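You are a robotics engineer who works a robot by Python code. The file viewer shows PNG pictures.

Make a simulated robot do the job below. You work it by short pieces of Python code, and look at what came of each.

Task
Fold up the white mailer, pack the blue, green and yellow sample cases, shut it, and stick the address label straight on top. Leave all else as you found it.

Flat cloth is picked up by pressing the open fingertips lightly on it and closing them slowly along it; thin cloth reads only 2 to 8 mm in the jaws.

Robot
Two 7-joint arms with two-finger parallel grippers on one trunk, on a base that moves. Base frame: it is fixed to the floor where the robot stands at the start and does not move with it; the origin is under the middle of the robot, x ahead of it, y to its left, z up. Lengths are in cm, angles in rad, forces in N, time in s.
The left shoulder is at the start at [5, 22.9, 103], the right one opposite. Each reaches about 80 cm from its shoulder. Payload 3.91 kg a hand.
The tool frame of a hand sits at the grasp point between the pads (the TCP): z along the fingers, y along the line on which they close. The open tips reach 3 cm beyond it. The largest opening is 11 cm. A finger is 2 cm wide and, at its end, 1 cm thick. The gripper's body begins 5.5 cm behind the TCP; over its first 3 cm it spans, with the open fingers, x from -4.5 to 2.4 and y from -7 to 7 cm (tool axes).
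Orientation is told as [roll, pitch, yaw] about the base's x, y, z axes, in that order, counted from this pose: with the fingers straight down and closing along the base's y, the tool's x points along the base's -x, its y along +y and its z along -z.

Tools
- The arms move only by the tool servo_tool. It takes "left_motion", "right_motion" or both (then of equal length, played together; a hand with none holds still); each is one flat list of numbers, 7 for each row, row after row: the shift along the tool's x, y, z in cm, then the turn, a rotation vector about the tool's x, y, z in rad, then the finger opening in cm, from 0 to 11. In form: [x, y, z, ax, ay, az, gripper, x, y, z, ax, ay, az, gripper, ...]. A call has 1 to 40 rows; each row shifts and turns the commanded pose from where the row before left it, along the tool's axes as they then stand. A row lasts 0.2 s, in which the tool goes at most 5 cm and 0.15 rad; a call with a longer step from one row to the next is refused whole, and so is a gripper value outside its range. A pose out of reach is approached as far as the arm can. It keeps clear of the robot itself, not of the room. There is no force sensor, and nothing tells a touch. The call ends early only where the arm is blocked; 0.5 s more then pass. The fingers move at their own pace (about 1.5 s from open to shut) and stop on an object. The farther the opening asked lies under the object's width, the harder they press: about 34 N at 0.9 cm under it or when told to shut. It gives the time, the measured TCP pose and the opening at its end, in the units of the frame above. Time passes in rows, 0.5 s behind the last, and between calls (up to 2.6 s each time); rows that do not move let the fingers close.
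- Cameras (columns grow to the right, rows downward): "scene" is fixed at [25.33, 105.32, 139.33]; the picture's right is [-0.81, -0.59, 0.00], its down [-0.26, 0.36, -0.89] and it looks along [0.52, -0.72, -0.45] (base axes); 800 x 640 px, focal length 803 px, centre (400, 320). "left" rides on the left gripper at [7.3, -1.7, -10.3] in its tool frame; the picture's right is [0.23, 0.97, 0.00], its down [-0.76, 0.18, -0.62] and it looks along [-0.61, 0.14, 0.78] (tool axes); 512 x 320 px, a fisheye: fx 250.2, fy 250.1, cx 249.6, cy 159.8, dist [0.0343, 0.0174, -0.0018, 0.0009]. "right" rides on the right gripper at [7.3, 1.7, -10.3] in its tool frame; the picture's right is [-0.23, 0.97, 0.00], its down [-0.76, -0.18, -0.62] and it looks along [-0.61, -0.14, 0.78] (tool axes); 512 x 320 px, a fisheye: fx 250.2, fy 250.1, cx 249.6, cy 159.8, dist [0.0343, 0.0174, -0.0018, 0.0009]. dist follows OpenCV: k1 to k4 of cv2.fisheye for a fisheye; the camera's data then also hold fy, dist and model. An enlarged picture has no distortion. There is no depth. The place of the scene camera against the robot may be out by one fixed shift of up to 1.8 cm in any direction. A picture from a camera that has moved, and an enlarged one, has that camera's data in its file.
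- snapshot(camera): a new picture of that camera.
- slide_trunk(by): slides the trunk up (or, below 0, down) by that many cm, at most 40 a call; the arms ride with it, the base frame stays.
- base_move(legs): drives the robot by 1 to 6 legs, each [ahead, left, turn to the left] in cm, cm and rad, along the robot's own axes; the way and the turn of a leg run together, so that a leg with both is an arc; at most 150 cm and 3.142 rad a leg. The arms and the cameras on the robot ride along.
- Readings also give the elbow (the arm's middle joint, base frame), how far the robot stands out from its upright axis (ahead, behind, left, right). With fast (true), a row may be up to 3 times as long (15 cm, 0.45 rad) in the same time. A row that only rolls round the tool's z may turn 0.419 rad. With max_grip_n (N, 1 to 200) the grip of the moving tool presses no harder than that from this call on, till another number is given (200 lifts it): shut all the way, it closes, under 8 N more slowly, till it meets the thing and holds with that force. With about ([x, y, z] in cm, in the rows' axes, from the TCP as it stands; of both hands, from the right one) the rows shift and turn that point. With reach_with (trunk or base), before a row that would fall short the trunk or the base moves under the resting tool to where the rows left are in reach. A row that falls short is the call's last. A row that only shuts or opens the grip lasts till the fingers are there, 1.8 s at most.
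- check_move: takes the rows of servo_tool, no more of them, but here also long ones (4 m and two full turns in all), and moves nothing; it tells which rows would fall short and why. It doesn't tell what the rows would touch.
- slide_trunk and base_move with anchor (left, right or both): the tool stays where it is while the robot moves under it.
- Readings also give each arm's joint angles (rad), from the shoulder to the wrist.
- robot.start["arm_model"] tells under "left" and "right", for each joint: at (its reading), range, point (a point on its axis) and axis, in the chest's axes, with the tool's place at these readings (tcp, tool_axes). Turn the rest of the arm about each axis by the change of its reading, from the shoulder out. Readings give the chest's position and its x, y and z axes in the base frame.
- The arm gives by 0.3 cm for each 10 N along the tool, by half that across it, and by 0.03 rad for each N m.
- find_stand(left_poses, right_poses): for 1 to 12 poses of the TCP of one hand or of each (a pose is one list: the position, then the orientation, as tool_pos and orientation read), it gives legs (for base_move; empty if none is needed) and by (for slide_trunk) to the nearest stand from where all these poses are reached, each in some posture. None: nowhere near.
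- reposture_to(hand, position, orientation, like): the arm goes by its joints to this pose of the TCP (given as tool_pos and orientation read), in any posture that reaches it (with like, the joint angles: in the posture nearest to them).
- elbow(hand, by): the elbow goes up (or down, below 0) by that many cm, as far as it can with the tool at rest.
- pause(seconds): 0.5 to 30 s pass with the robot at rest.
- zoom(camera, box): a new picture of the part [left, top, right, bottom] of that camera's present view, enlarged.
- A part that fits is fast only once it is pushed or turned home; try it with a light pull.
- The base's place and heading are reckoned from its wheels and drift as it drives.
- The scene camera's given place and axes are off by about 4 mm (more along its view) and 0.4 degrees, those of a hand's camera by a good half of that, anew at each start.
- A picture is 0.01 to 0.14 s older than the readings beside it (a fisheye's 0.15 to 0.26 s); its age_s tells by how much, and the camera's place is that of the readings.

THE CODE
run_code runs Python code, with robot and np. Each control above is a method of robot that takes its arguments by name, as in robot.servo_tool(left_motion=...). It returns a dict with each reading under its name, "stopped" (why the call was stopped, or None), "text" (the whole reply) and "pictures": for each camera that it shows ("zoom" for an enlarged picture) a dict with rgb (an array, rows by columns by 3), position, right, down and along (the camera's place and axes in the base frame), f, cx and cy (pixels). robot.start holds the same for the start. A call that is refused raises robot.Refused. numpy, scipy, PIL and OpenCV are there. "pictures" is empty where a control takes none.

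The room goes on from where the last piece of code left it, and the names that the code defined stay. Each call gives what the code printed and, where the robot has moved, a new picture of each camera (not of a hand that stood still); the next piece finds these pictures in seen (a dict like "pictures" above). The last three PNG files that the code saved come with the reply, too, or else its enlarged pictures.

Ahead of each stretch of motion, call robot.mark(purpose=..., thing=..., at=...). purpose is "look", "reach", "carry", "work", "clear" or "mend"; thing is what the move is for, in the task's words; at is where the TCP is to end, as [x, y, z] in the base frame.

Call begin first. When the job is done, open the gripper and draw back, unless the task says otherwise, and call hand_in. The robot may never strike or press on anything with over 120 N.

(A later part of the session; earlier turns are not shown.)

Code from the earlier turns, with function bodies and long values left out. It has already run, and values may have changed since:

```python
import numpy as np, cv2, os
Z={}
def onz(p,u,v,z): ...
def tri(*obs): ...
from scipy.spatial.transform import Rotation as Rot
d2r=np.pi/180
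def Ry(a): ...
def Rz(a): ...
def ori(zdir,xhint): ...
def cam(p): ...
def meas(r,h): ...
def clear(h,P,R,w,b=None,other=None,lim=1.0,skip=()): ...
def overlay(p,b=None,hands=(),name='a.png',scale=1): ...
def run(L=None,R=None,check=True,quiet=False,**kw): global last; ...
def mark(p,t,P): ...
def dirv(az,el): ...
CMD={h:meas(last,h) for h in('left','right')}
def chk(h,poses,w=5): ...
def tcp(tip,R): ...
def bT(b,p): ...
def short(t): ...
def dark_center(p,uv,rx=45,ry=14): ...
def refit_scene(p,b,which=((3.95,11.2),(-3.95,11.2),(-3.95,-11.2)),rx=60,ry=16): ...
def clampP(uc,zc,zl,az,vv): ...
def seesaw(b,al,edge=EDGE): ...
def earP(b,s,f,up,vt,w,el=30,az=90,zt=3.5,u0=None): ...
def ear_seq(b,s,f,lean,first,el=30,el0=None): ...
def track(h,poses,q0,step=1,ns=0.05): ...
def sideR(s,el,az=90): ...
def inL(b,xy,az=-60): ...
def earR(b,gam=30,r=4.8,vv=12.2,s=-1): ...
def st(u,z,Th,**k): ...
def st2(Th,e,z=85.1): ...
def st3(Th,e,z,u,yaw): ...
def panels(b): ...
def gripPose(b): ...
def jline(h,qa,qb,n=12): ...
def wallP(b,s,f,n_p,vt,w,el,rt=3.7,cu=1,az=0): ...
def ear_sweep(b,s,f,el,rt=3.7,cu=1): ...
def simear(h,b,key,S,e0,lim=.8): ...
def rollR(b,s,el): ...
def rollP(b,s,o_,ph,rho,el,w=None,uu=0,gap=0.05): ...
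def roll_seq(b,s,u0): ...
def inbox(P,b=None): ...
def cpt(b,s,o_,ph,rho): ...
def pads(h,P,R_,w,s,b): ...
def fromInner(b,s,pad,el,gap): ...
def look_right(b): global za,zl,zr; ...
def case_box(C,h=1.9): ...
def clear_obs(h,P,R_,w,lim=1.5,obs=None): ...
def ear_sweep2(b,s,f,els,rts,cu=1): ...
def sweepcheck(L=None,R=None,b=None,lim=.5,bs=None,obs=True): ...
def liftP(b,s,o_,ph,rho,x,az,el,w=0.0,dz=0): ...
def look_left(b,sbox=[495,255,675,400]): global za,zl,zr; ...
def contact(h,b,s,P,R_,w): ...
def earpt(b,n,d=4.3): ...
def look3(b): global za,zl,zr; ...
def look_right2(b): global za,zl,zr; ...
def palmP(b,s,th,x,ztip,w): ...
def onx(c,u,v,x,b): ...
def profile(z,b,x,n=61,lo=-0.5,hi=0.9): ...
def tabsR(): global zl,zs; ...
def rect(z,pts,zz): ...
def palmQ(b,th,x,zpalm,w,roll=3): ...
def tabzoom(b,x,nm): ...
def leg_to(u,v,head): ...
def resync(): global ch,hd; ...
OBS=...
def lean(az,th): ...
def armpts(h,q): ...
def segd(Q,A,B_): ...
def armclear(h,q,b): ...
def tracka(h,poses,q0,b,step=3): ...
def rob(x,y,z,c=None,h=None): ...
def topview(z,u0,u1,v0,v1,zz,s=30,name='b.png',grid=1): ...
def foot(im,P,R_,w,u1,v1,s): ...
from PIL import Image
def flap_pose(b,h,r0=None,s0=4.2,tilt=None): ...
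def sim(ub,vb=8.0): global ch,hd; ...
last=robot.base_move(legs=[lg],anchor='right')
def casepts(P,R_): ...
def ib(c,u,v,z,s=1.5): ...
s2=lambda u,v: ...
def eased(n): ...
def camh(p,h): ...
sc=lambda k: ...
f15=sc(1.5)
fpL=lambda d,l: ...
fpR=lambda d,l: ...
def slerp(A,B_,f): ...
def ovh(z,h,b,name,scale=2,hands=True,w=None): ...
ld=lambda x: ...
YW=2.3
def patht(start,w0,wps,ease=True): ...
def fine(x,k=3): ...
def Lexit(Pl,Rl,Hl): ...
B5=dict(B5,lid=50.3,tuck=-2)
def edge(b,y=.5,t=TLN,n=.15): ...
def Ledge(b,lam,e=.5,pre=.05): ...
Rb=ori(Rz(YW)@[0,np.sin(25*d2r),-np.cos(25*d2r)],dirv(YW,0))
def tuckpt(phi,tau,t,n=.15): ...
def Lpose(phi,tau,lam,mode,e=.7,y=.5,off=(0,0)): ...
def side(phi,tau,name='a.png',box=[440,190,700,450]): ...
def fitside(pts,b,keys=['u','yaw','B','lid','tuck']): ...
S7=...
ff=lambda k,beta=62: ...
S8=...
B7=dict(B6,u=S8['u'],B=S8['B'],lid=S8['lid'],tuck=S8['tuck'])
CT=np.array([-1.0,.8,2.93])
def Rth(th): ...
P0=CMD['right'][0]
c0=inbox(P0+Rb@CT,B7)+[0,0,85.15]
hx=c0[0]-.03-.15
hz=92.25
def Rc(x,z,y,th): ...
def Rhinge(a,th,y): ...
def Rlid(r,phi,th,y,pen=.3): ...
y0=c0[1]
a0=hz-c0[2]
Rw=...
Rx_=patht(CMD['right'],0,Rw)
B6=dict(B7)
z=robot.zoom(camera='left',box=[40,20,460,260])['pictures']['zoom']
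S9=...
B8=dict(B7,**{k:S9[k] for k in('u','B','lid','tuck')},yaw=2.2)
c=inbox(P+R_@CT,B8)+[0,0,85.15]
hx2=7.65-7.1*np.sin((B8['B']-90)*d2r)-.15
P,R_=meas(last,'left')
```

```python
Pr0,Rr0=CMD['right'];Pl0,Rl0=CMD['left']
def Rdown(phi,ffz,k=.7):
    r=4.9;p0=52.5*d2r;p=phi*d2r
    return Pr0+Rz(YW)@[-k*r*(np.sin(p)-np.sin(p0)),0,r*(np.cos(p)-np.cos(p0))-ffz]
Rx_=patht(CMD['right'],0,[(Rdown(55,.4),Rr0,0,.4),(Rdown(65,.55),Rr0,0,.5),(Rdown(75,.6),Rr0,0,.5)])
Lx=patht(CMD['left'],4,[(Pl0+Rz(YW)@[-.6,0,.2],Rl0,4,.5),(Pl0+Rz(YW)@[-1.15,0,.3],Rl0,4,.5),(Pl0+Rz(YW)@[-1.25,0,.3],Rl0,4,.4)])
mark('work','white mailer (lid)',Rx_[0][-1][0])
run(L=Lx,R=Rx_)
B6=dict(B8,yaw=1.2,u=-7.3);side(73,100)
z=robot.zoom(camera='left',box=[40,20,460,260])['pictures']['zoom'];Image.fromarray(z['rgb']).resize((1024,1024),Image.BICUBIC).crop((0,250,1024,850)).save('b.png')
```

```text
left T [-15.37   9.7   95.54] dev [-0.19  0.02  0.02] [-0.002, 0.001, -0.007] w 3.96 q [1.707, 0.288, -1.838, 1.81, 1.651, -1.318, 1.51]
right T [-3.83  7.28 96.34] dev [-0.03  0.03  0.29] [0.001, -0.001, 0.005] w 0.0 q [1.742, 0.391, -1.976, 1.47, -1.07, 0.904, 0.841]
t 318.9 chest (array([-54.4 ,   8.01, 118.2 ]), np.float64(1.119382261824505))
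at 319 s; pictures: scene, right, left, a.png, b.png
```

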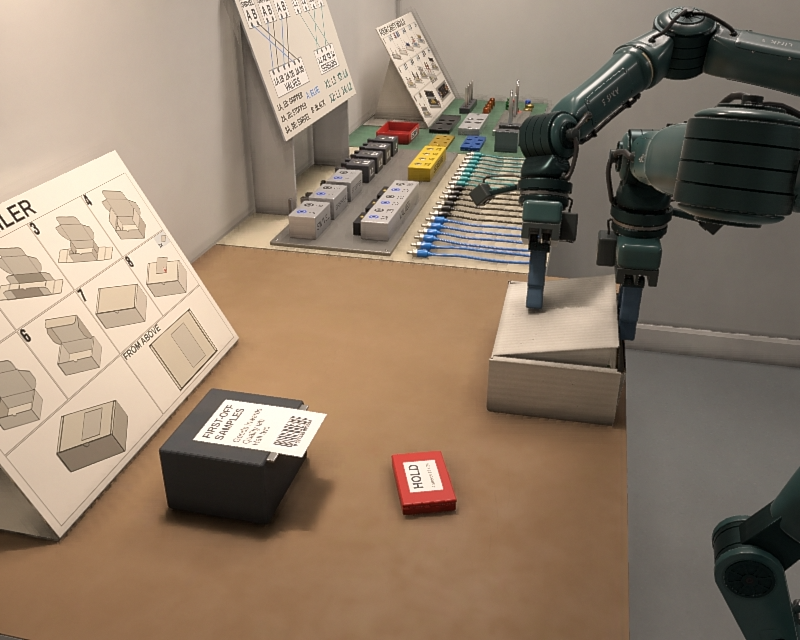

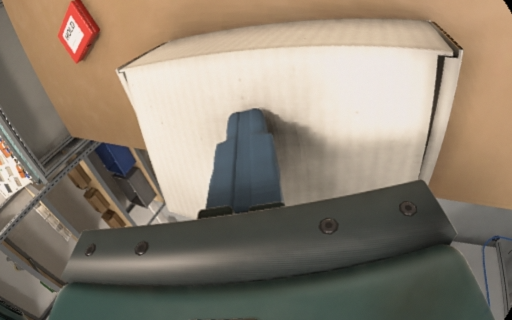

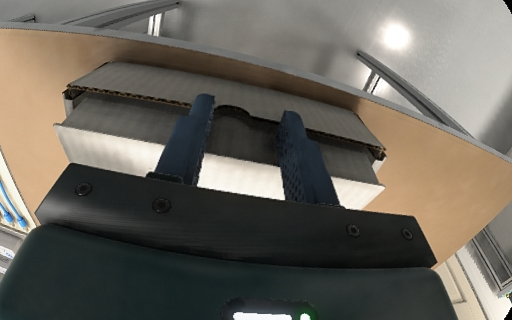

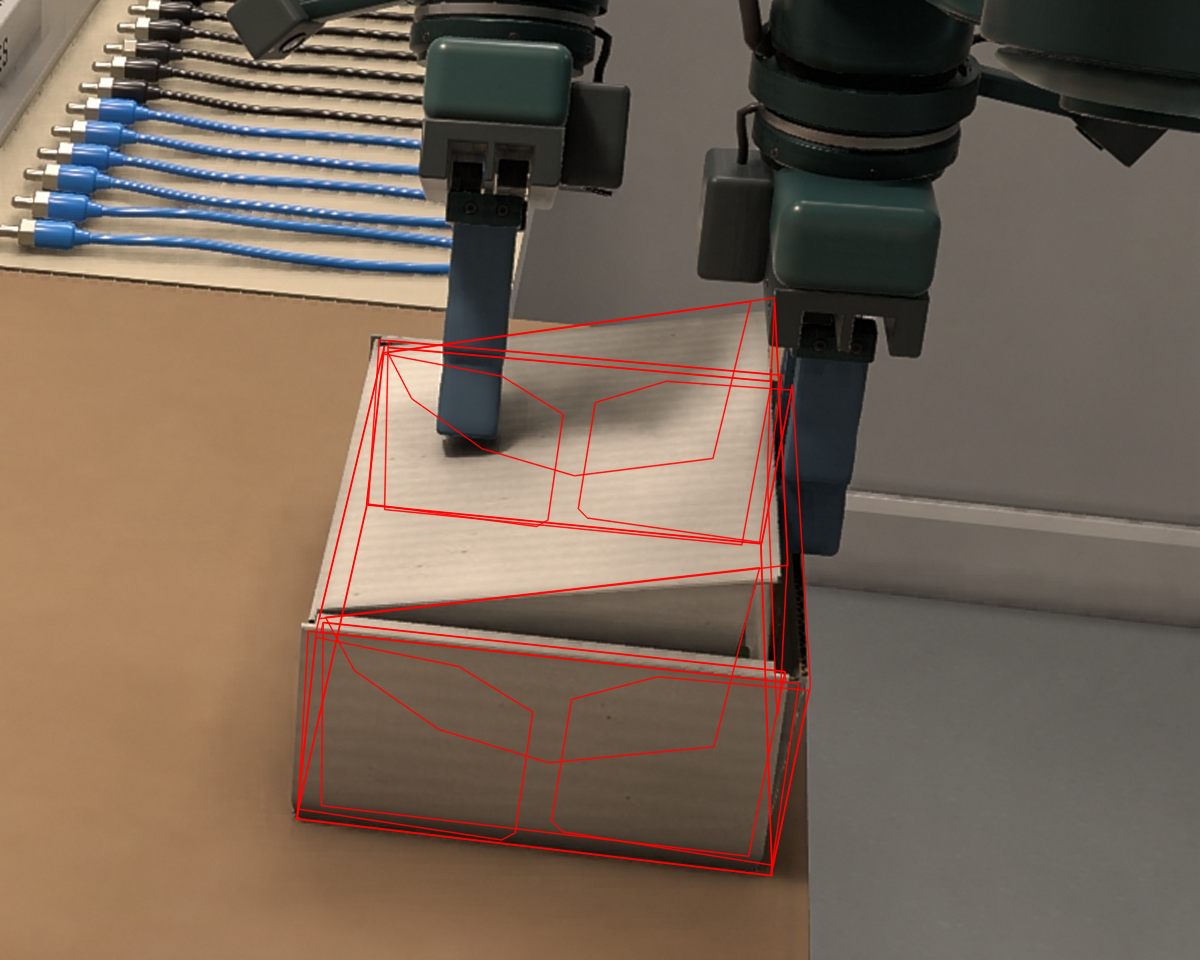

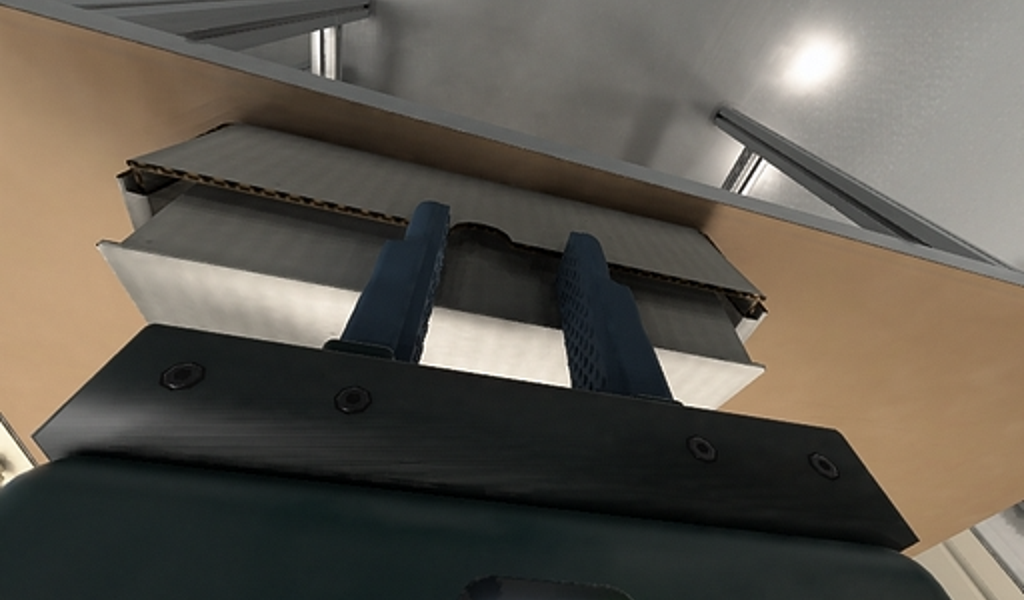

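```python
z=robot.zoom(camera='scene',box=[150,370,350,530])['pictures']['zoom'];Z['lab3']=z;Image.fromarray(z['rgb']).resize((1200,960),Image.BICUBIC).save('a.png')
z=robot.zoom(camera='scene',box=[40,240,250,480])['pictures']['zoom'];Image.fromarray(z['rgb']).resize((1200,960),Image.BICUBIC).save('b.png')
im=[Z['Llab2']['rgb'],Z['s3L']['rgb']]
Image.fromarray(Z['Llab2']['rgb']).resize((900,900),Image.BICUBIC).save('c.png')
```

```text
at 319 s; pictures: a.png, b.png, c.png
```

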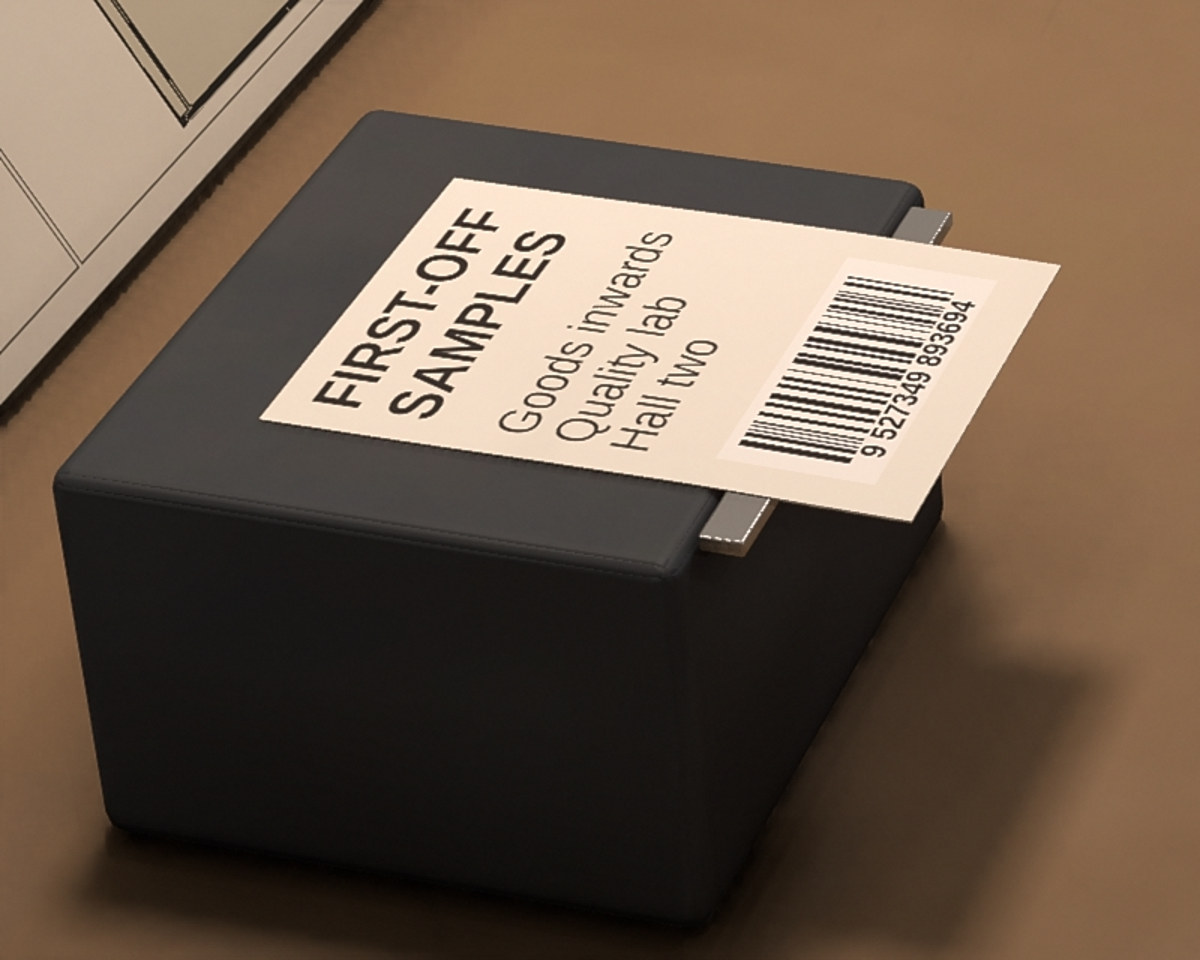

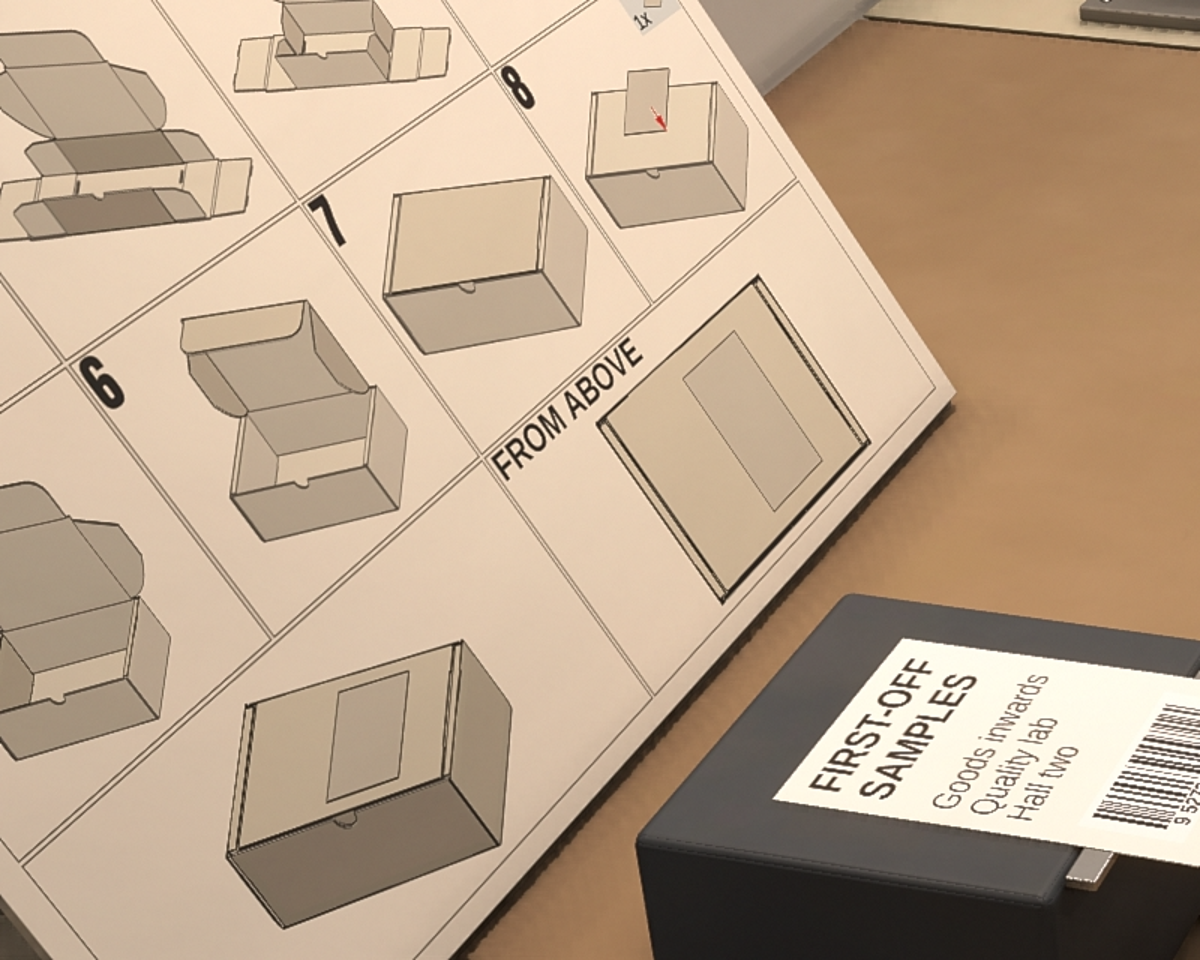

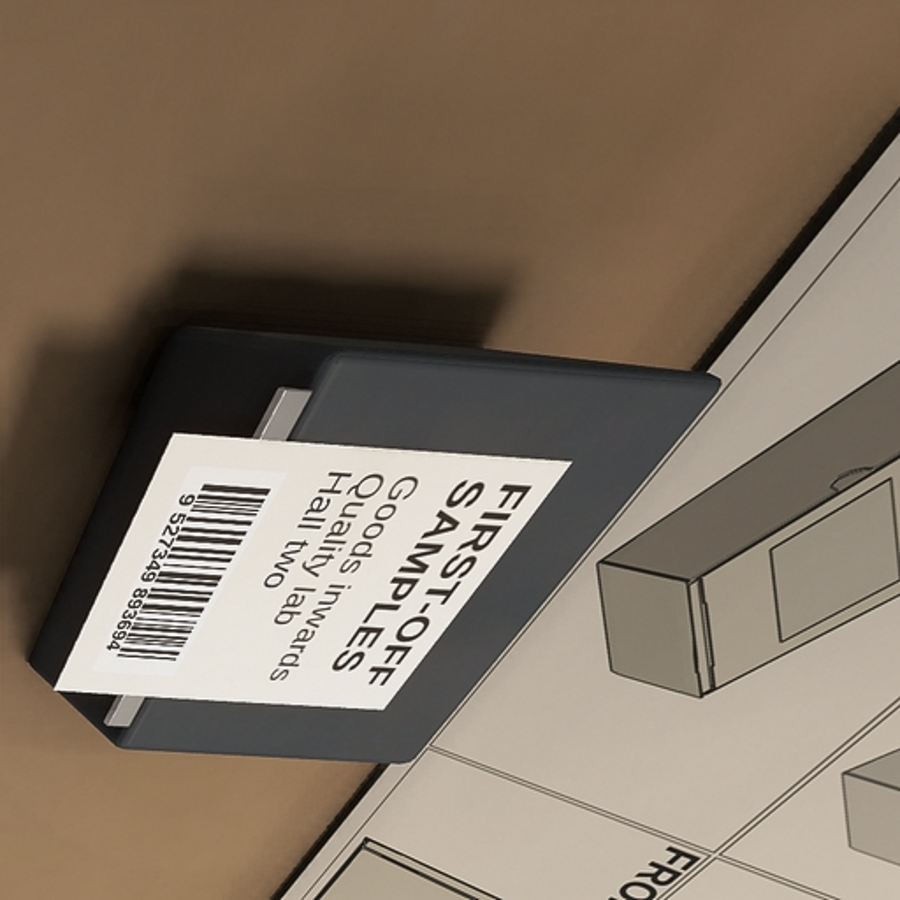

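```python
z=robot.zoom(camera='scene',box=[120,290,240,410])['pictures']['zoom'];Z['board']=z
Image.fromarray(z['rgb']).resize((1200,960),Image.BICUBIC).save('a.png')
cs=cam(Z['lab3']);cl=cam(Z['Llab2']);k=900/Z['Llab2']['rgb'].shape[0]
S={'fl':(912,520),'fr':(1061,265),'bl':(260,418),'br':(455,178)};Lc={'fl':(175,433),'fr':(54,690),'bl':(573,461),'br':(388,710)}
for n in S:
    print(n,tri((cs,*f15(*S[n])),(cl,*sc(k)(*Lc[n]))),np.round(onz(cs,*f15(*S[n]),92.5),2))
print('bar',np.round(onz(cs,*f15(748,541),92.3),2),np.round(onz(cs,*f15(952,212),92.3),2))
```

```text
fl (array([15.21, 43.81, 92.25]), [0.20846641740101188, 0.2084664174010123]) [15.3  43.96 92.5 ]
fr (array([15.26, 35.97, 92.14]), [0.22045545129705482, 0.22045545129703034]) [15.32 36.28 92.5 ]
bl (array([26.83, 43.77, 92.26]), [0.19413934810390002, 0.19413934810389283]) [26.88 43.85 92.5 ]
br (array([26.92, 35.99, 92.25]), [0.1292247735436236, 0.1292247735436185]) [26.88 36.16 92.5 ]
bar [17.79 44.86 92.3 ] [17.87 34.81 92.3 ]
at 319 s; pictures: a.png
```

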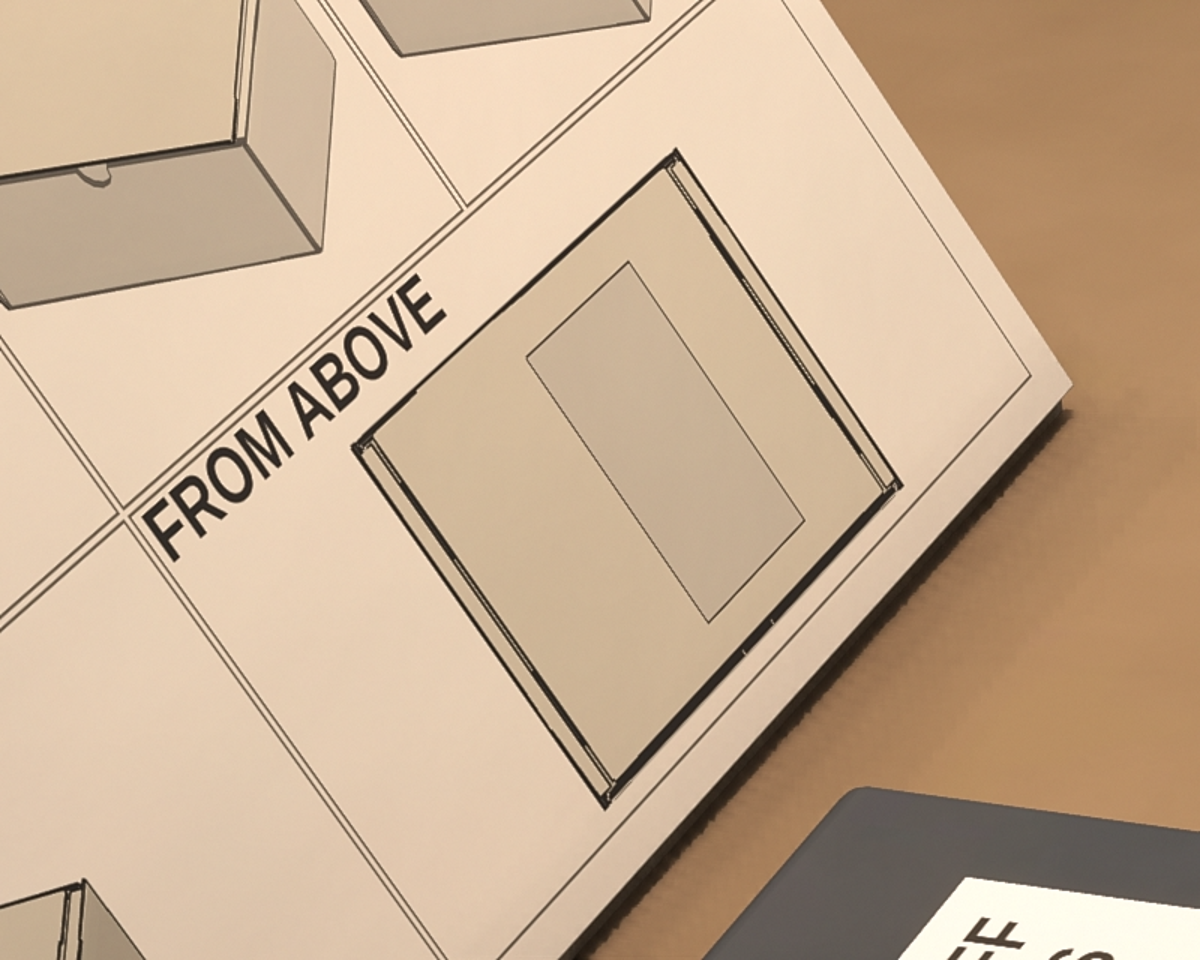

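```python
src=np.float32([(351,447),(677,148),(903,485),(605,809)]);dst=np.float32([(7.8,12.05),(7.8,-12.05),(-7.8,-12.05),(-7.8,12.05)])
Hm=cv2.getPerspectiveTransform(src,dst)
lab=cv2.perspectiveTransform(np.float32([[(526,358),(628,262),(805,520),(708,623),(745,653),(773,622)]]),Hm)[0];print(lab,lab[:4].mean(0))
```

```text
[[ 5.89  1.88]
 [ 5.9  -5.89]
 [-5.89 -5.99]
 [-5.88  1.89]
 [-7.7   1.14]
 [-7.69 -1.15]] [ 0.   -2.03]
at 319 s; pictures: none, as the robot has not moved
```

```python
OBS['red']=(np.array([4.45,37.15,85.85]),OBS['red'][1],np.array([4.3,2.8,.85]))
OBS['disp']=(np.array([23.9,40.6,88.65]),np.eye(3),np.array([5.6,6.0,3.65]))
OBS['label']=(np.array([20.85,40.5,92.25]),np.eye(3),np.array([5.8,3.85,.03]))
OBS['bar']=(np.array([18.0,40.4,92.05]),np.eye(3),np.array([.42,5.0,.13]))
AZ=-30
Rg=ori(dirv(AZ,0),dirv(AZ+90,0));tipg=np.array([16.5,41.2,92.25]);Pg=tcp(tipg,Rg)
Ppre=Pg-4.5*Rg[:,2]
B9=dict(B6,u=-7.2,yaw=1.5,B=91,lid=89,tuck=90,dL=90,dR=90)
Pl0,Rl0=CMD['left']
def Lway(opt):
    if opt==0:
        return [(Pl0+[-1.2,.3,1.2],Rl0,4,.3),(np.array([-15,20,100.]),ori(dirv(-5,68),dirv(150,0)),4,.7),(np.array([-8,34,100.]),ori(dirv(-15,38),dirv(105,0)),3.5,.9),(np.array([4,43.5,95.5]),ori(dirv(-25,10),dirv(68,0)),3,.9),(Ppre,Rg,3,.6)]
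    return [(Pl0+[-1.2,.3,1.2],Rl0,4,.3),(np.array([-12,22,100.]),ori(dirv(-40,75),dirv(140,0)),4,.8),(np.array([-1,36,99.]),ori(dirv(-35,42),dirv(85,0)),3.5,.9),(np.array([7,43.5,95.]),ori(dirv(-30,12),dirv(63,0)),3,.7),(Ppre,Rg,3,.5)]
al=8.5
Rpl=Rz(1.5)@Ry(al)@Rg
far=bT(B9,(5.8,-2.0,92.5));tippl=far+Rz(1.5)@Ry(al)@np.array([-(26.65-16.5),.7,0]);Ppl=tcp(tippl,Rpl)
for opt in (0,1):
    Lx=patht(CMD['left'],4,Lway(opt));print('opt',opt,len(Lx[0]),short(chk('left',Lx[0]+[(Pg,Rg)])))
    sweepcheck(L=Lx,b=B9,lim=1)
    q=tracka('left',Lx[0]+[(Pg,Rg)],last['left_joint angles'],B9,step=3)
    Ly=patht((Pg,Rg),0,[(Pg+[-3,0,4],Rg,0,.6),(np.array([-5,28,99.]),Rg,0,1),(Ppl+[0,0,3],Rpl,0,1),(Ppl,Rpl,0,.5)])
    q=tracka('left',Ly[0],q,B9,step=4)
print(clear('left',Ppl,Rpl,.1,B9,lim=1.5),clear('left',Pg,Rg,3,B9,lim=2.5),clear_obs('left',Pg,Rg,3,lim=2.5))
```

```text
opt 0 28 ok
0 left [-15.6   9.7  95.8] [(0.37, 'tip-', 'lid'), (0.37, 'tip-', 'tuck'), (0.39, 'tip+', 'lid'), (0.39, 'tip+', 'tuck')]
1 left [-16.2   9.8  96.3] [(1.0, 'tip+', 'front'), (1.0, 'tip-', 'front')]
0 [-16.  10.  96.] [ 1.71  0.29 -1.83  1.82  1.65 -1.33  1.53] 0.0 elb [-20.  39. 122.] [29.2 28.3 17.7 17.5]
3 [-16.  11.  97.] [ 1.75  0.33 -1.81  1.93  1.59 -1.35  1.49] 0.0 elb [-20.  40. 123.] [30.8 30.1 19.6 19.4]
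6 [-16.  17. 100.] [ 1.83  0.55 -1.85  2.16  1.39 -1.33  1.22] 0.0 elb [-23.  46. 125.] [34.9 35.6 21.6 21.4]
9 [-14.  23. 100.] [ 1.86  0.8  -1.94  2.33  1.09 -1.27  0.87] 0.0 elb [-28.  52. 124.] [37.4 40.3 21.3 21.1]
12 [-11.  29. 100.] [ 1.82  1.09 -2.02  2.38  0.75 -1.09  0.39] 0.0 elb [-35.  58. 121.] [38.9 44.9 21.3 21.1]
15 [ -7.  35. 100.] [ 1.74  1.32 -2.02  2.27  0.54 -0.71 -0.08] 0.0 elb [-41.  61. 119.] [39.1 48.4 22.9 22.7]
18 [-2. 39. 98.] [ 1.49  1.35 -1.89  2.01  0.1  -0.33  0.03] 0.0 elb [-42.  61. 117.] [39.1 48.1 24.2 24. ]
21 [ 3. 43. 96.] [ 0.51  1.14 -0.79  1.64 -0.91  0.07  0.55] 0.0 elb [-42.  59. 107.] [38.3 42.8 26.6 26.4]
24 [ 7. 44. 94.] [ 0.4   0.77 -0.33  1.3  -0.9   0.46  0.13] 0.0 elb [-40.  52.  98.] [34.  34.3 28.4 28.2]
27 [10. 45. 92.] [ 0.52  0.59 -0.23  0.98 -0.84  0.7  -0.14] 0.0 elb [-36.  48.  97.] [29.2 28.3 27.2 29. ]
28 [14. 43. 92.] [ 0.68  0.49 -0.27  0.78 -0.87  0.73 -0.2 ] 0.0 elb [-31.  46.  98.] [25.  24.  24.  26.2]
0 [14. 43. 93.] [ 0.67  0.51 -0.28  0.82 -0.87  0.71 -0.17] 0.0 elb [-32.  46.  98.] [25.5 24.5 24.4 26.2]
4 [ 9. 42. 97.] [ 0.47  0.68 -0.31  1.26 -0.89  0.51  0.08] 0.0 elb [-37.  50.  97.] [31.8 31.4 26.7 26.5]
8 [-3. 30. 99.] [ 0.24  1.   -0.61  1.97 -0.96 -0.13  0.33] 0.0 elb [-44.  57. 101.] [37.7 41.1 16.7 16.5]
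12 [-11.  16.  98.] [ 0.49  0.82 -1.16  2.27 -0.61 -0.75 -0.15] 0.0 elb [-39.  53.  99.] [34.  34.3 11.3 11.1]
16 [-14.  10.  96.] [ 0.47  0.61 -1.26  2.24 -0.62 -0.91 -0.26] 0.0 elb [-38.  48.  95.] [29.8 29.  12.4 12.2]
18 [-14.  10.  94.] [ 0.43  0.61 -1.26  2.19 -0.69 -0.87 -0.22] 0.0 elb [-39.  47.  94.] [30.2 29.5 11.8 11.6]
opt 1 32 left hand would fall short: row 31, 32, 33 (row 31: joint 7 at its end (1 is at the shoulder); short by 0.5 cm and 0.035 rad; another posture of the a
0 left [-15.5   9.7  95.7] [(0.33, 'tip-', 'lid'), (0.33, 'tip-', 'tuck'), (0.34, 'tip+', 'lid'), (0.34, 'tip+', 'tuck')]
1 left [-16.1   9.8  96.1] [(0.88, 'tip+', 'front'), (0.88, 'tip-', 'front'), (0.92, 'tip-', 'lid'), (0.92, 'tip-', 'tuck')]
0 [-16.  10.  96.] [ 1.71  0.29 -1.83  1.82  1.65 -1.33  1.53] 0.0 elb [-20.  39. 122.] [29.2 28.3 17.7 17.5]
3 [-16.  10.  97.] [ 1.72  0.32 -1.8   1.88  1.64 -1.35  1.51] 0.0 elb [-20.  40. 122.] [30.  29.3 19.  18.8]
6 [-15.  14.  99.] [ 1.75  0.49 -1.79  2.    1.56 -1.32  1.19] 0.0 elb [-22.  44. 123.] [32.9 32.8 20.6 20.4]
9 [-13.  20. 100.] [ 1.75  0.73 -1.77  2.07  1.51 -1.26  0.75] 0.0 elb [-26.  51. 122.] [35.9 37.4 21.5 21.3]
12 [-10.  25. 100.] [ 1.72  0.92 -1.77  2.11  1.37 -1.16  0.3 ] 0.0 elb [-30.  55. 121.] [37.6 40.7 22.  21.8]
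15 [ -6.  30. 100.] [ 1.66  1.1  -1.77  2.07  1.23 -0.94 -0.22] 0.0 elb [-34.  58. 119.] [38.6 43.7 22.8 22.6]
18 [-2. 35. 99.] [ 1.58  1.2  -1.76  1.91  1.36 -0.62 -0.91] 0.0 elb [-37.  59. 118.] [38.9 45.3 25.2 25. ]
21 [ 2. 39. 98.] [ 1.44  1.22 -1.72  1.74  1.6  -0.31 -1.47] 0.0 elb [-38.  60. 116.] [38.9 45.  26.8 26.6]
24 [ 5. 42. 96.] [ 0.85  1.12 -1.09  1.5   2.24 -0.25 -2.5 ] 0.0 elb [-39.  58. 109.] [37.8 41.2 28.  27.8]
27 [ 8. 44. 94.] [ 0.49  0.8  -0.43  1.25  2.2  -0.5  -2.93] 0.0 elb [-38.  53.  99.] [33.8 34.1 28.8 28.6]
30 [10. 45. 93.] [ 0.47  0.36  0.2   1.06  1.68 -0.89 -2.99] 1.6 elb [-35.  43.  93.] [24.8 23.8 24.  28.6]
31 [10. 45. 92.] [ 0.46  0.35  0.21  1.05  1.68 -0.89 -2.99] 2.5 elb [-36.  42.  93.] [24.6 23.6 23.8 28.4]
32 [14. 43. 92.] [ 0.55  0.33  0.12  0.94  1.67 -0.82 -2.99] 3.2 elb [-33.  42.  94.] [22.5 21.5 21.6 25.5]
0 [14. 43. 93.] [ 0.56  0.33  0.13  0.95  1.67 -0.82 -2.99] 2.8 elb [-33.  42.  95.] [22.5 21.5 21.7 25.6]
1 [13. 43. 94.] [ 0.56  0.34  0.14  0.99  1.67 -0.83 -2.99] 1.8 elb [-33.  42.  95.] [22.6 21.6 21.9 25.9]
2 [12. 43. 95.] [ 0.57  0.29  0.25  1.05  1.57 -0.91 -2.99] 0.2 elb [-32.  41.  94.] [21.3 20.3 21.2 26.5]
4 [ 9. 42. 97.] [ 0.46  0.3   0.26  1.26  1.54 -0.89 -2.87] 0.0 elb [-35.  41.  93.] [23.3 22.3 22.1 26.5]
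8 [-3. 30. 99.] [ 0.02  0.21  0.13  1.97  1.23 -0.71 -2.44] 0.0 elb [-48.  38.  88.] [31.2 30.6 16.7 16.5]
12 [-11.  16.  98.] [-0.25 -0.09 -0.21  2.27  0.54 -0.68 -2.14] 0.0 elb [-55.  28.  88.] [34.3 34.6 11.3 11.1]
16 [-14.  10.  96.] [-0.34 -0.16 -0.41  2.24  0.23 -0.6  -1.98] 0.0 elb [-58.  25.  89.] [35.7 36.9 12.4 12.2]
18 [-14.  10.  94.] [-0.33 -0.1  -0.43  2.19  0.22 -0.52 -1.93] 0.0 elb [-58.  27.  89.] [35.9 37.2 11.8 11.6]
[(0.26, 'fin-', 'lid'), (0.37, 'fin-', 'tuck'), (0.45, 'tip-', 'lid'), (0.62, 'fin-', 'front'), (0.92, 'tip-', 'tuck'), (1.23, 'tip-', 'front')] [(1.65, 'body', 'TABLE')] [(1.28, 'tip-', 'disp'), (1.3, 'tip-', 'bar'), (1.47, 'tip+', 'label'), (1.47, 'tip-', 'label'), (1.55, 'fin+', 'label'), (1.55, 'fin-', 'label'), (1.67, 'tip+', 'bar'), (1.94, 'tip+', 'disp'), (2.3, 'body', 'red')]
at 319 s; pictures: scene
```

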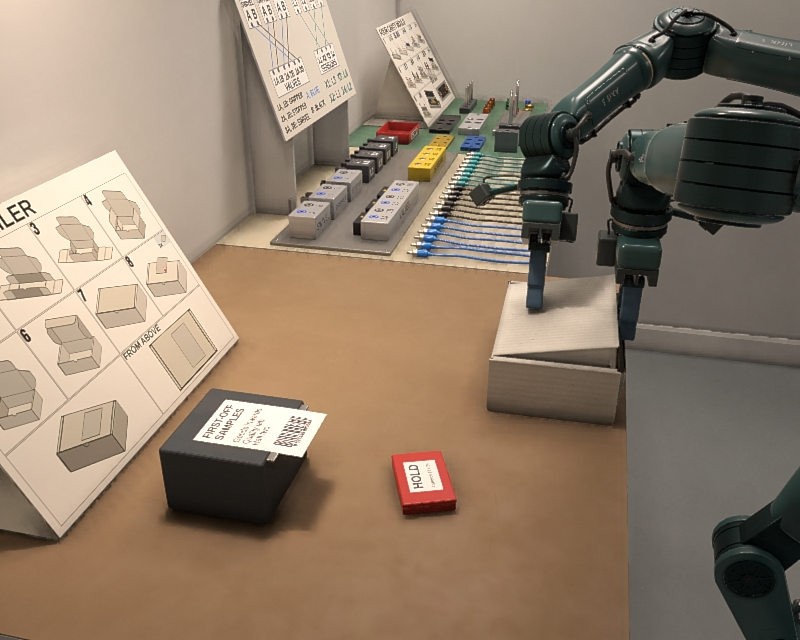

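```python
S_=lambda f:slerp(Rl0,Rg,f)
print(np.degrees(Rot.from_matrix(Rl0.T@Rg).magnitude()),[np.round(S_(f)[:,2],2) for f in(.25,.5,.75)])
Lw=[(Pl0+[-1.1,.3,1.1],Rl0,4,.3),(np.array([-13,21,99.5]),S_(.22),4,.8),(np.array([-4,34.5,99.5]),S_(.5),3.5,1.0),(np.array([4.5,43.5,96.3]),S_(.8),3,1.1),(Ppre,Rg,3,.75)]
Lx=patht(CMD['left'],4,Lw);print(len(Lx[0]),short(chk('left',Lx[0]+[(Pg,Rg)])))
sweepcheck(L=Lx,b=B9,lim=1.5)
q=tracka('left',Lx[0]+[(Pg,Rg)],last['left_joint angles'],B9,step=2)
```

```text
140.10098459947443 [array([ 0.42,  0.15, -0.9 ]), array([ 0.77,  0.09, -0.63]), array([ 0.94, -0.16, -0.29])]
21 ok
0 left [-15.7   9.7  95.9] [(0.54, 'tip-', 'lid'), (0.54, 'tip-', 'tuck'), (0.57, 'tip+', 'lid'), (0.57, 'tip+', 'tuck')]
1 left [-16.3  10.   96.6] [(1.34, 'tip-', 'front'), (1.35, 'tip+', 'front'), (1.44, 'tip-', 'lid'), (1.44, 'tip-', 'tuck')]
0 [-16.  10.  96.] [ 1.71  0.29 -1.83  1.83  1.65 -1.33  1.53] 0.0 elb [-20.  39. 122.] [29.3 28.4 17.9 17.7]
2 [-16.  11.  97.] [ 1.77  0.32 -1.83  1.92  1.59 -1.37  1.52] 0.0 elb [-20.  39. 124.] [30.9 30.3 19.5 19.3]
4 [-14.  18.  99.] [ 1.85  0.48 -1.9   2.08  1.42 -1.4   1.36] 0.0 elb [-23.  44. 126.] [34.4 34.8 20.7 20.5]
6 [-12.  24. 100.] [ 1.89  0.65 -1.99  2.2   1.16 -1.38  1.18] 0.0 elb [-25.  49. 126.] [36.5 38.4 19.8 19.6]
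8 [ -8.  29. 100.] [ 1.88  0.84 -2.07  2.22  0.85 -1.29  0.93] 0.0 elb [-29.  53. 124.] [37.8 41.3 18.6 18.4]
10 [ -4.  34. 100.] [ 1.82  1.02 -2.1   2.18  0.54 -1.1   0.7 ] 0.0 elb [-33.  57. 122.] [38.6 43.6 18.6 18.4]
12 [-1. 38. 99.] [ 1.71  1.16 -2.08  2.07  0.24 -0.84  0.57] 0.0 elb [-36.  59. 119.] [38.9 45.1 19.6 19.4]
14 [ 2. 42. 98.] [ 1.52  1.21 -1.98  1.89 -0.19 -0.54  0.65] 0.0 elb [-38.  60. 117.] [38.9 45.1 21.8 21.6]
16 [ 5. 44. 96.] [ 1.19  1.18 -1.67  1.64 -0.96 -0.32  1.11] 0.0 elb [-38.  59. 113.] [38.4 43.  24.4 24.2]
18 [ 8. 45. 94.] [ 1.11  1.05 -1.64  1.31 -1.97 -0.45  1.94] 0.0 elb [-35.  57. 110.] [36.9 39.3 27.2 27. ]
20 [10. 45. 92.] [ 1.14  0.89 -1.78  0.98 -2.2  -0.73  2.14] 0.0 elb [-31.  54. 109.] [34.3 34.7 29.2 29. ]
21 [14. 43. 92.] [ 1.17  0.73 -1.81  0.78 -2.21 -0.74  2.21] 0.0 elb [-28.  51. 108.] [30.8 30.1 26.4 26.2]
at 319 s; pictures: scene
```

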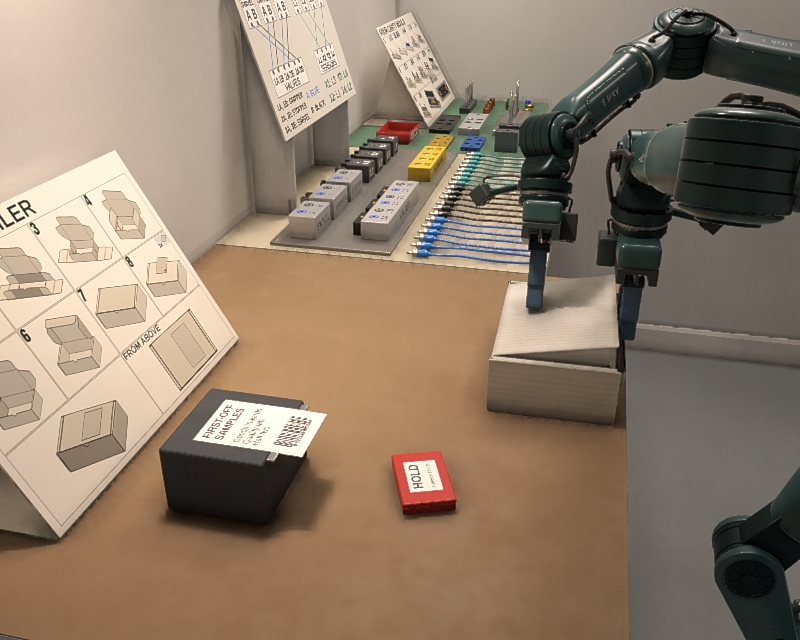

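```python
Pr1=CMD['right'][0]
Rx_=patht(CMD['right'],0,[(Pr1,Rr0,0,.3),(Pr1+[-.07,0,-.8],Rr0,0,.5),(Pr1+[-.1,0,-1.45],Rr0,0,.5)])
k=len(Rx_[0]);print(k)
mark('work','white mailer (lid)',Rx_[0][-1][0])
run(L=(Lx[0],Lx[1]),R=Rx_)
z=robot.zoom(camera='scene',box=[460,250,660,440])['pictures']['zoom'];Z['side']=z;Image.fromarray(z['rgb']).resize((1200,960),Image.BICUBIC).save('a.png')
```

```text
8
left T [ 9.89 44.93 92.33] dev [-0.12 -0.02  0.08] [-0.001, -0.004, -0.0] w 2.97 q [1.192, 0.878, -1.892, 0.97, -2.107, -0.771, 2.107]
right T [-3.87  7.18 95.54] dev [ 0.03 -0.08  0.94] [0.007, -0.006, 0.005] w 0.0 q [1.724, 0.393, -1.981, 1.47, -1.079, 0.885, 0.838]
t 323.6 chest (array([-54.62,   8.01, 118.49]), np.float64(1.119382261824505))
at 324 s; pictures: scene, right, left, a.png
```

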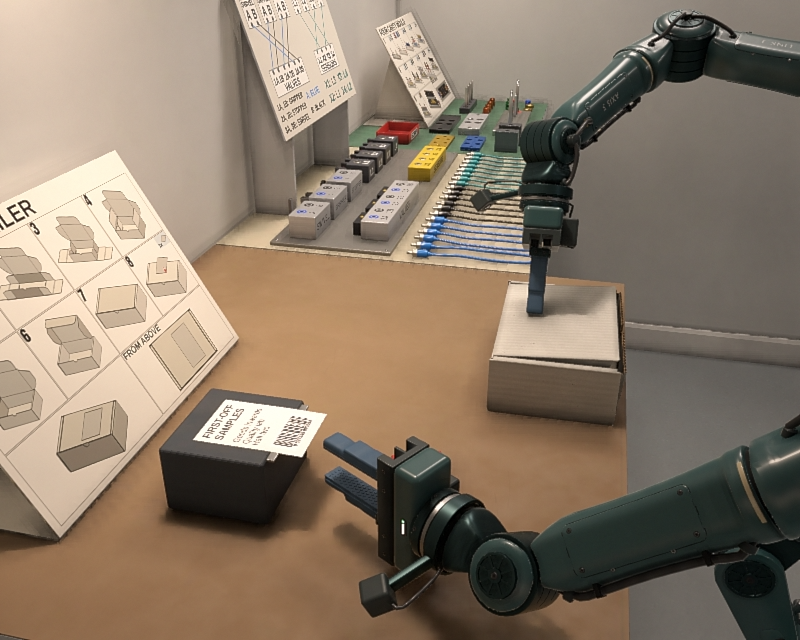

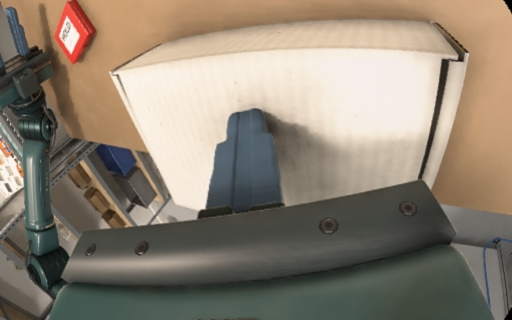

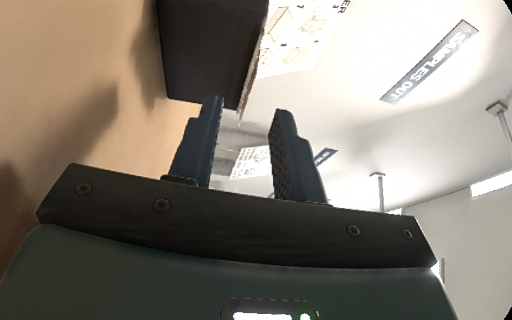

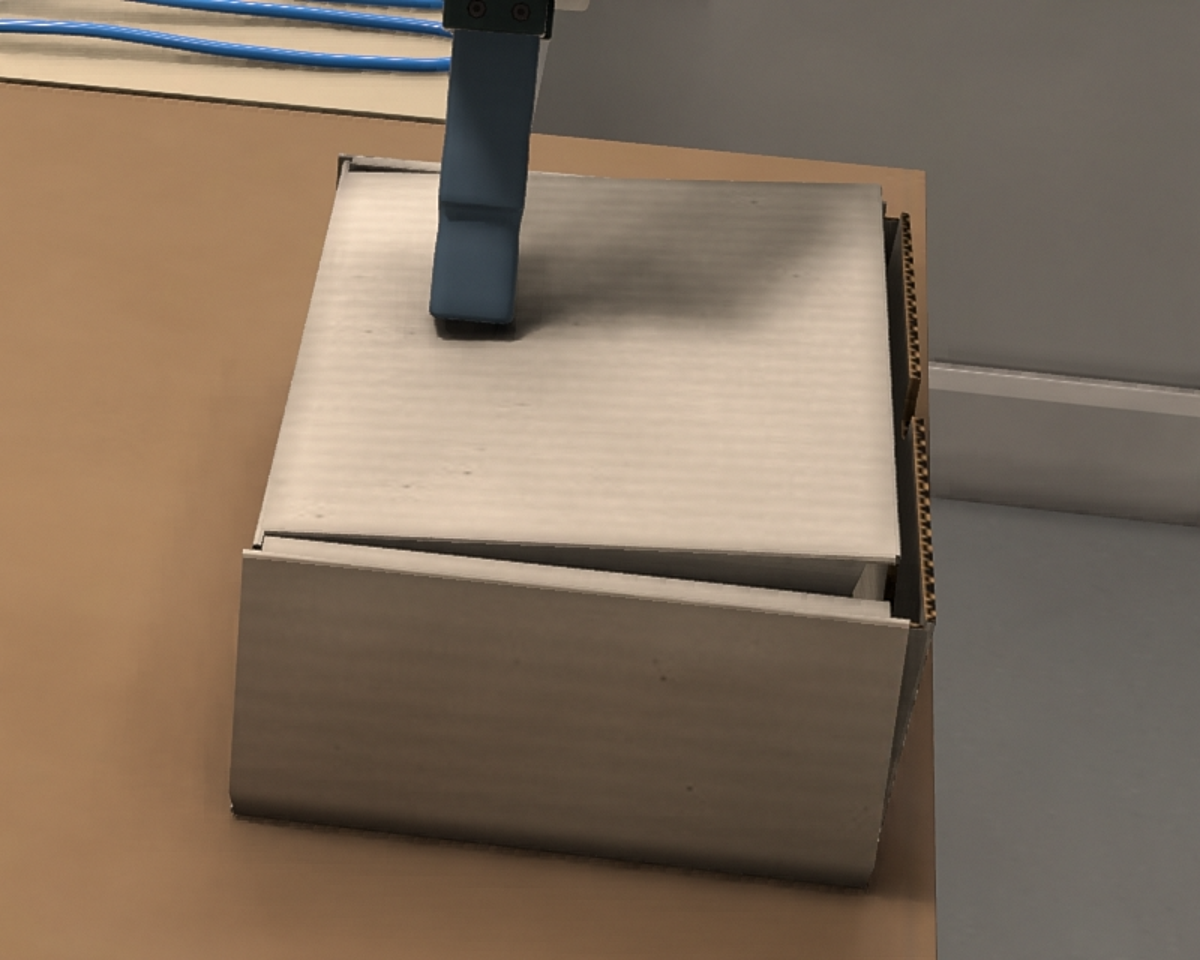

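```python
S10=fitside({'hl':(265,532),'hr':(347,170),'cl':(899,556),'cr':(881,185),'bb':(231,808),'bf':(868,882),'ob':(243,549),'fl':(931,624),'fr':(906,214)},dict(S9,lid=85,tuck=90),['u','v','yaw','B','lid','F'])
print('phi',S10['B']-90+S10['lid'])
z=robot.zoom(camera='scene',box=[575,275,645,385])['pictures']['zoom'];Image.fromarray(z['rgb']).resize((1200,960),Image.BICUBIC).save('a.png')
z=robot.zoom(camera='right',box=[100,10,480,230])['pictures']['zoom'];Image.fromarray(z['rgb']).resize((1100,1100),Image.BICUBIC).save('b.png')
# green case in the picture taken with the lid half open
c=cam(Z['qL']);bq=dict(B5,u=-6.8)
print('green back corners',[np.round(inbox(onz(c,*s2(*p),86.9),bq)[:2],2) for p in[(435,465),(653,510)]])
c=cam(Z['fL']);print('green front corners',[np.round(inbox(onz(c,*s2(*p),86.9),dict(B5,u=-7.59,v=9.37))[:2],2) for p in[(341,312),(370,510),(507,538)]],'yellow front',np.round(inbox(onz(c,*s2(429,560),86.9),dict(B5,u=-7.59,v=9.37))[:2],2))
```

```text
{'u': -7.01, 'v': 8.56, 'yaw': 1.44, 'B': 92.95, 'lid': 83.75, 'F': 86.0} res [0.18 0.14 0.13 0.07 0.19 0.22 0.08 0.05 0.08]
phi 86.70042537899388
green back corners [array([-1.56, -0.76]), array([-1.67,  7.8 ])]
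green front corners [array([-5.21,  7.97]), array([-5.24, -0.09]), array([ 0.3 , -0.05])] yellow front [-3.02 -2.02]
at 324 s; pictures: a.png, b.png
```

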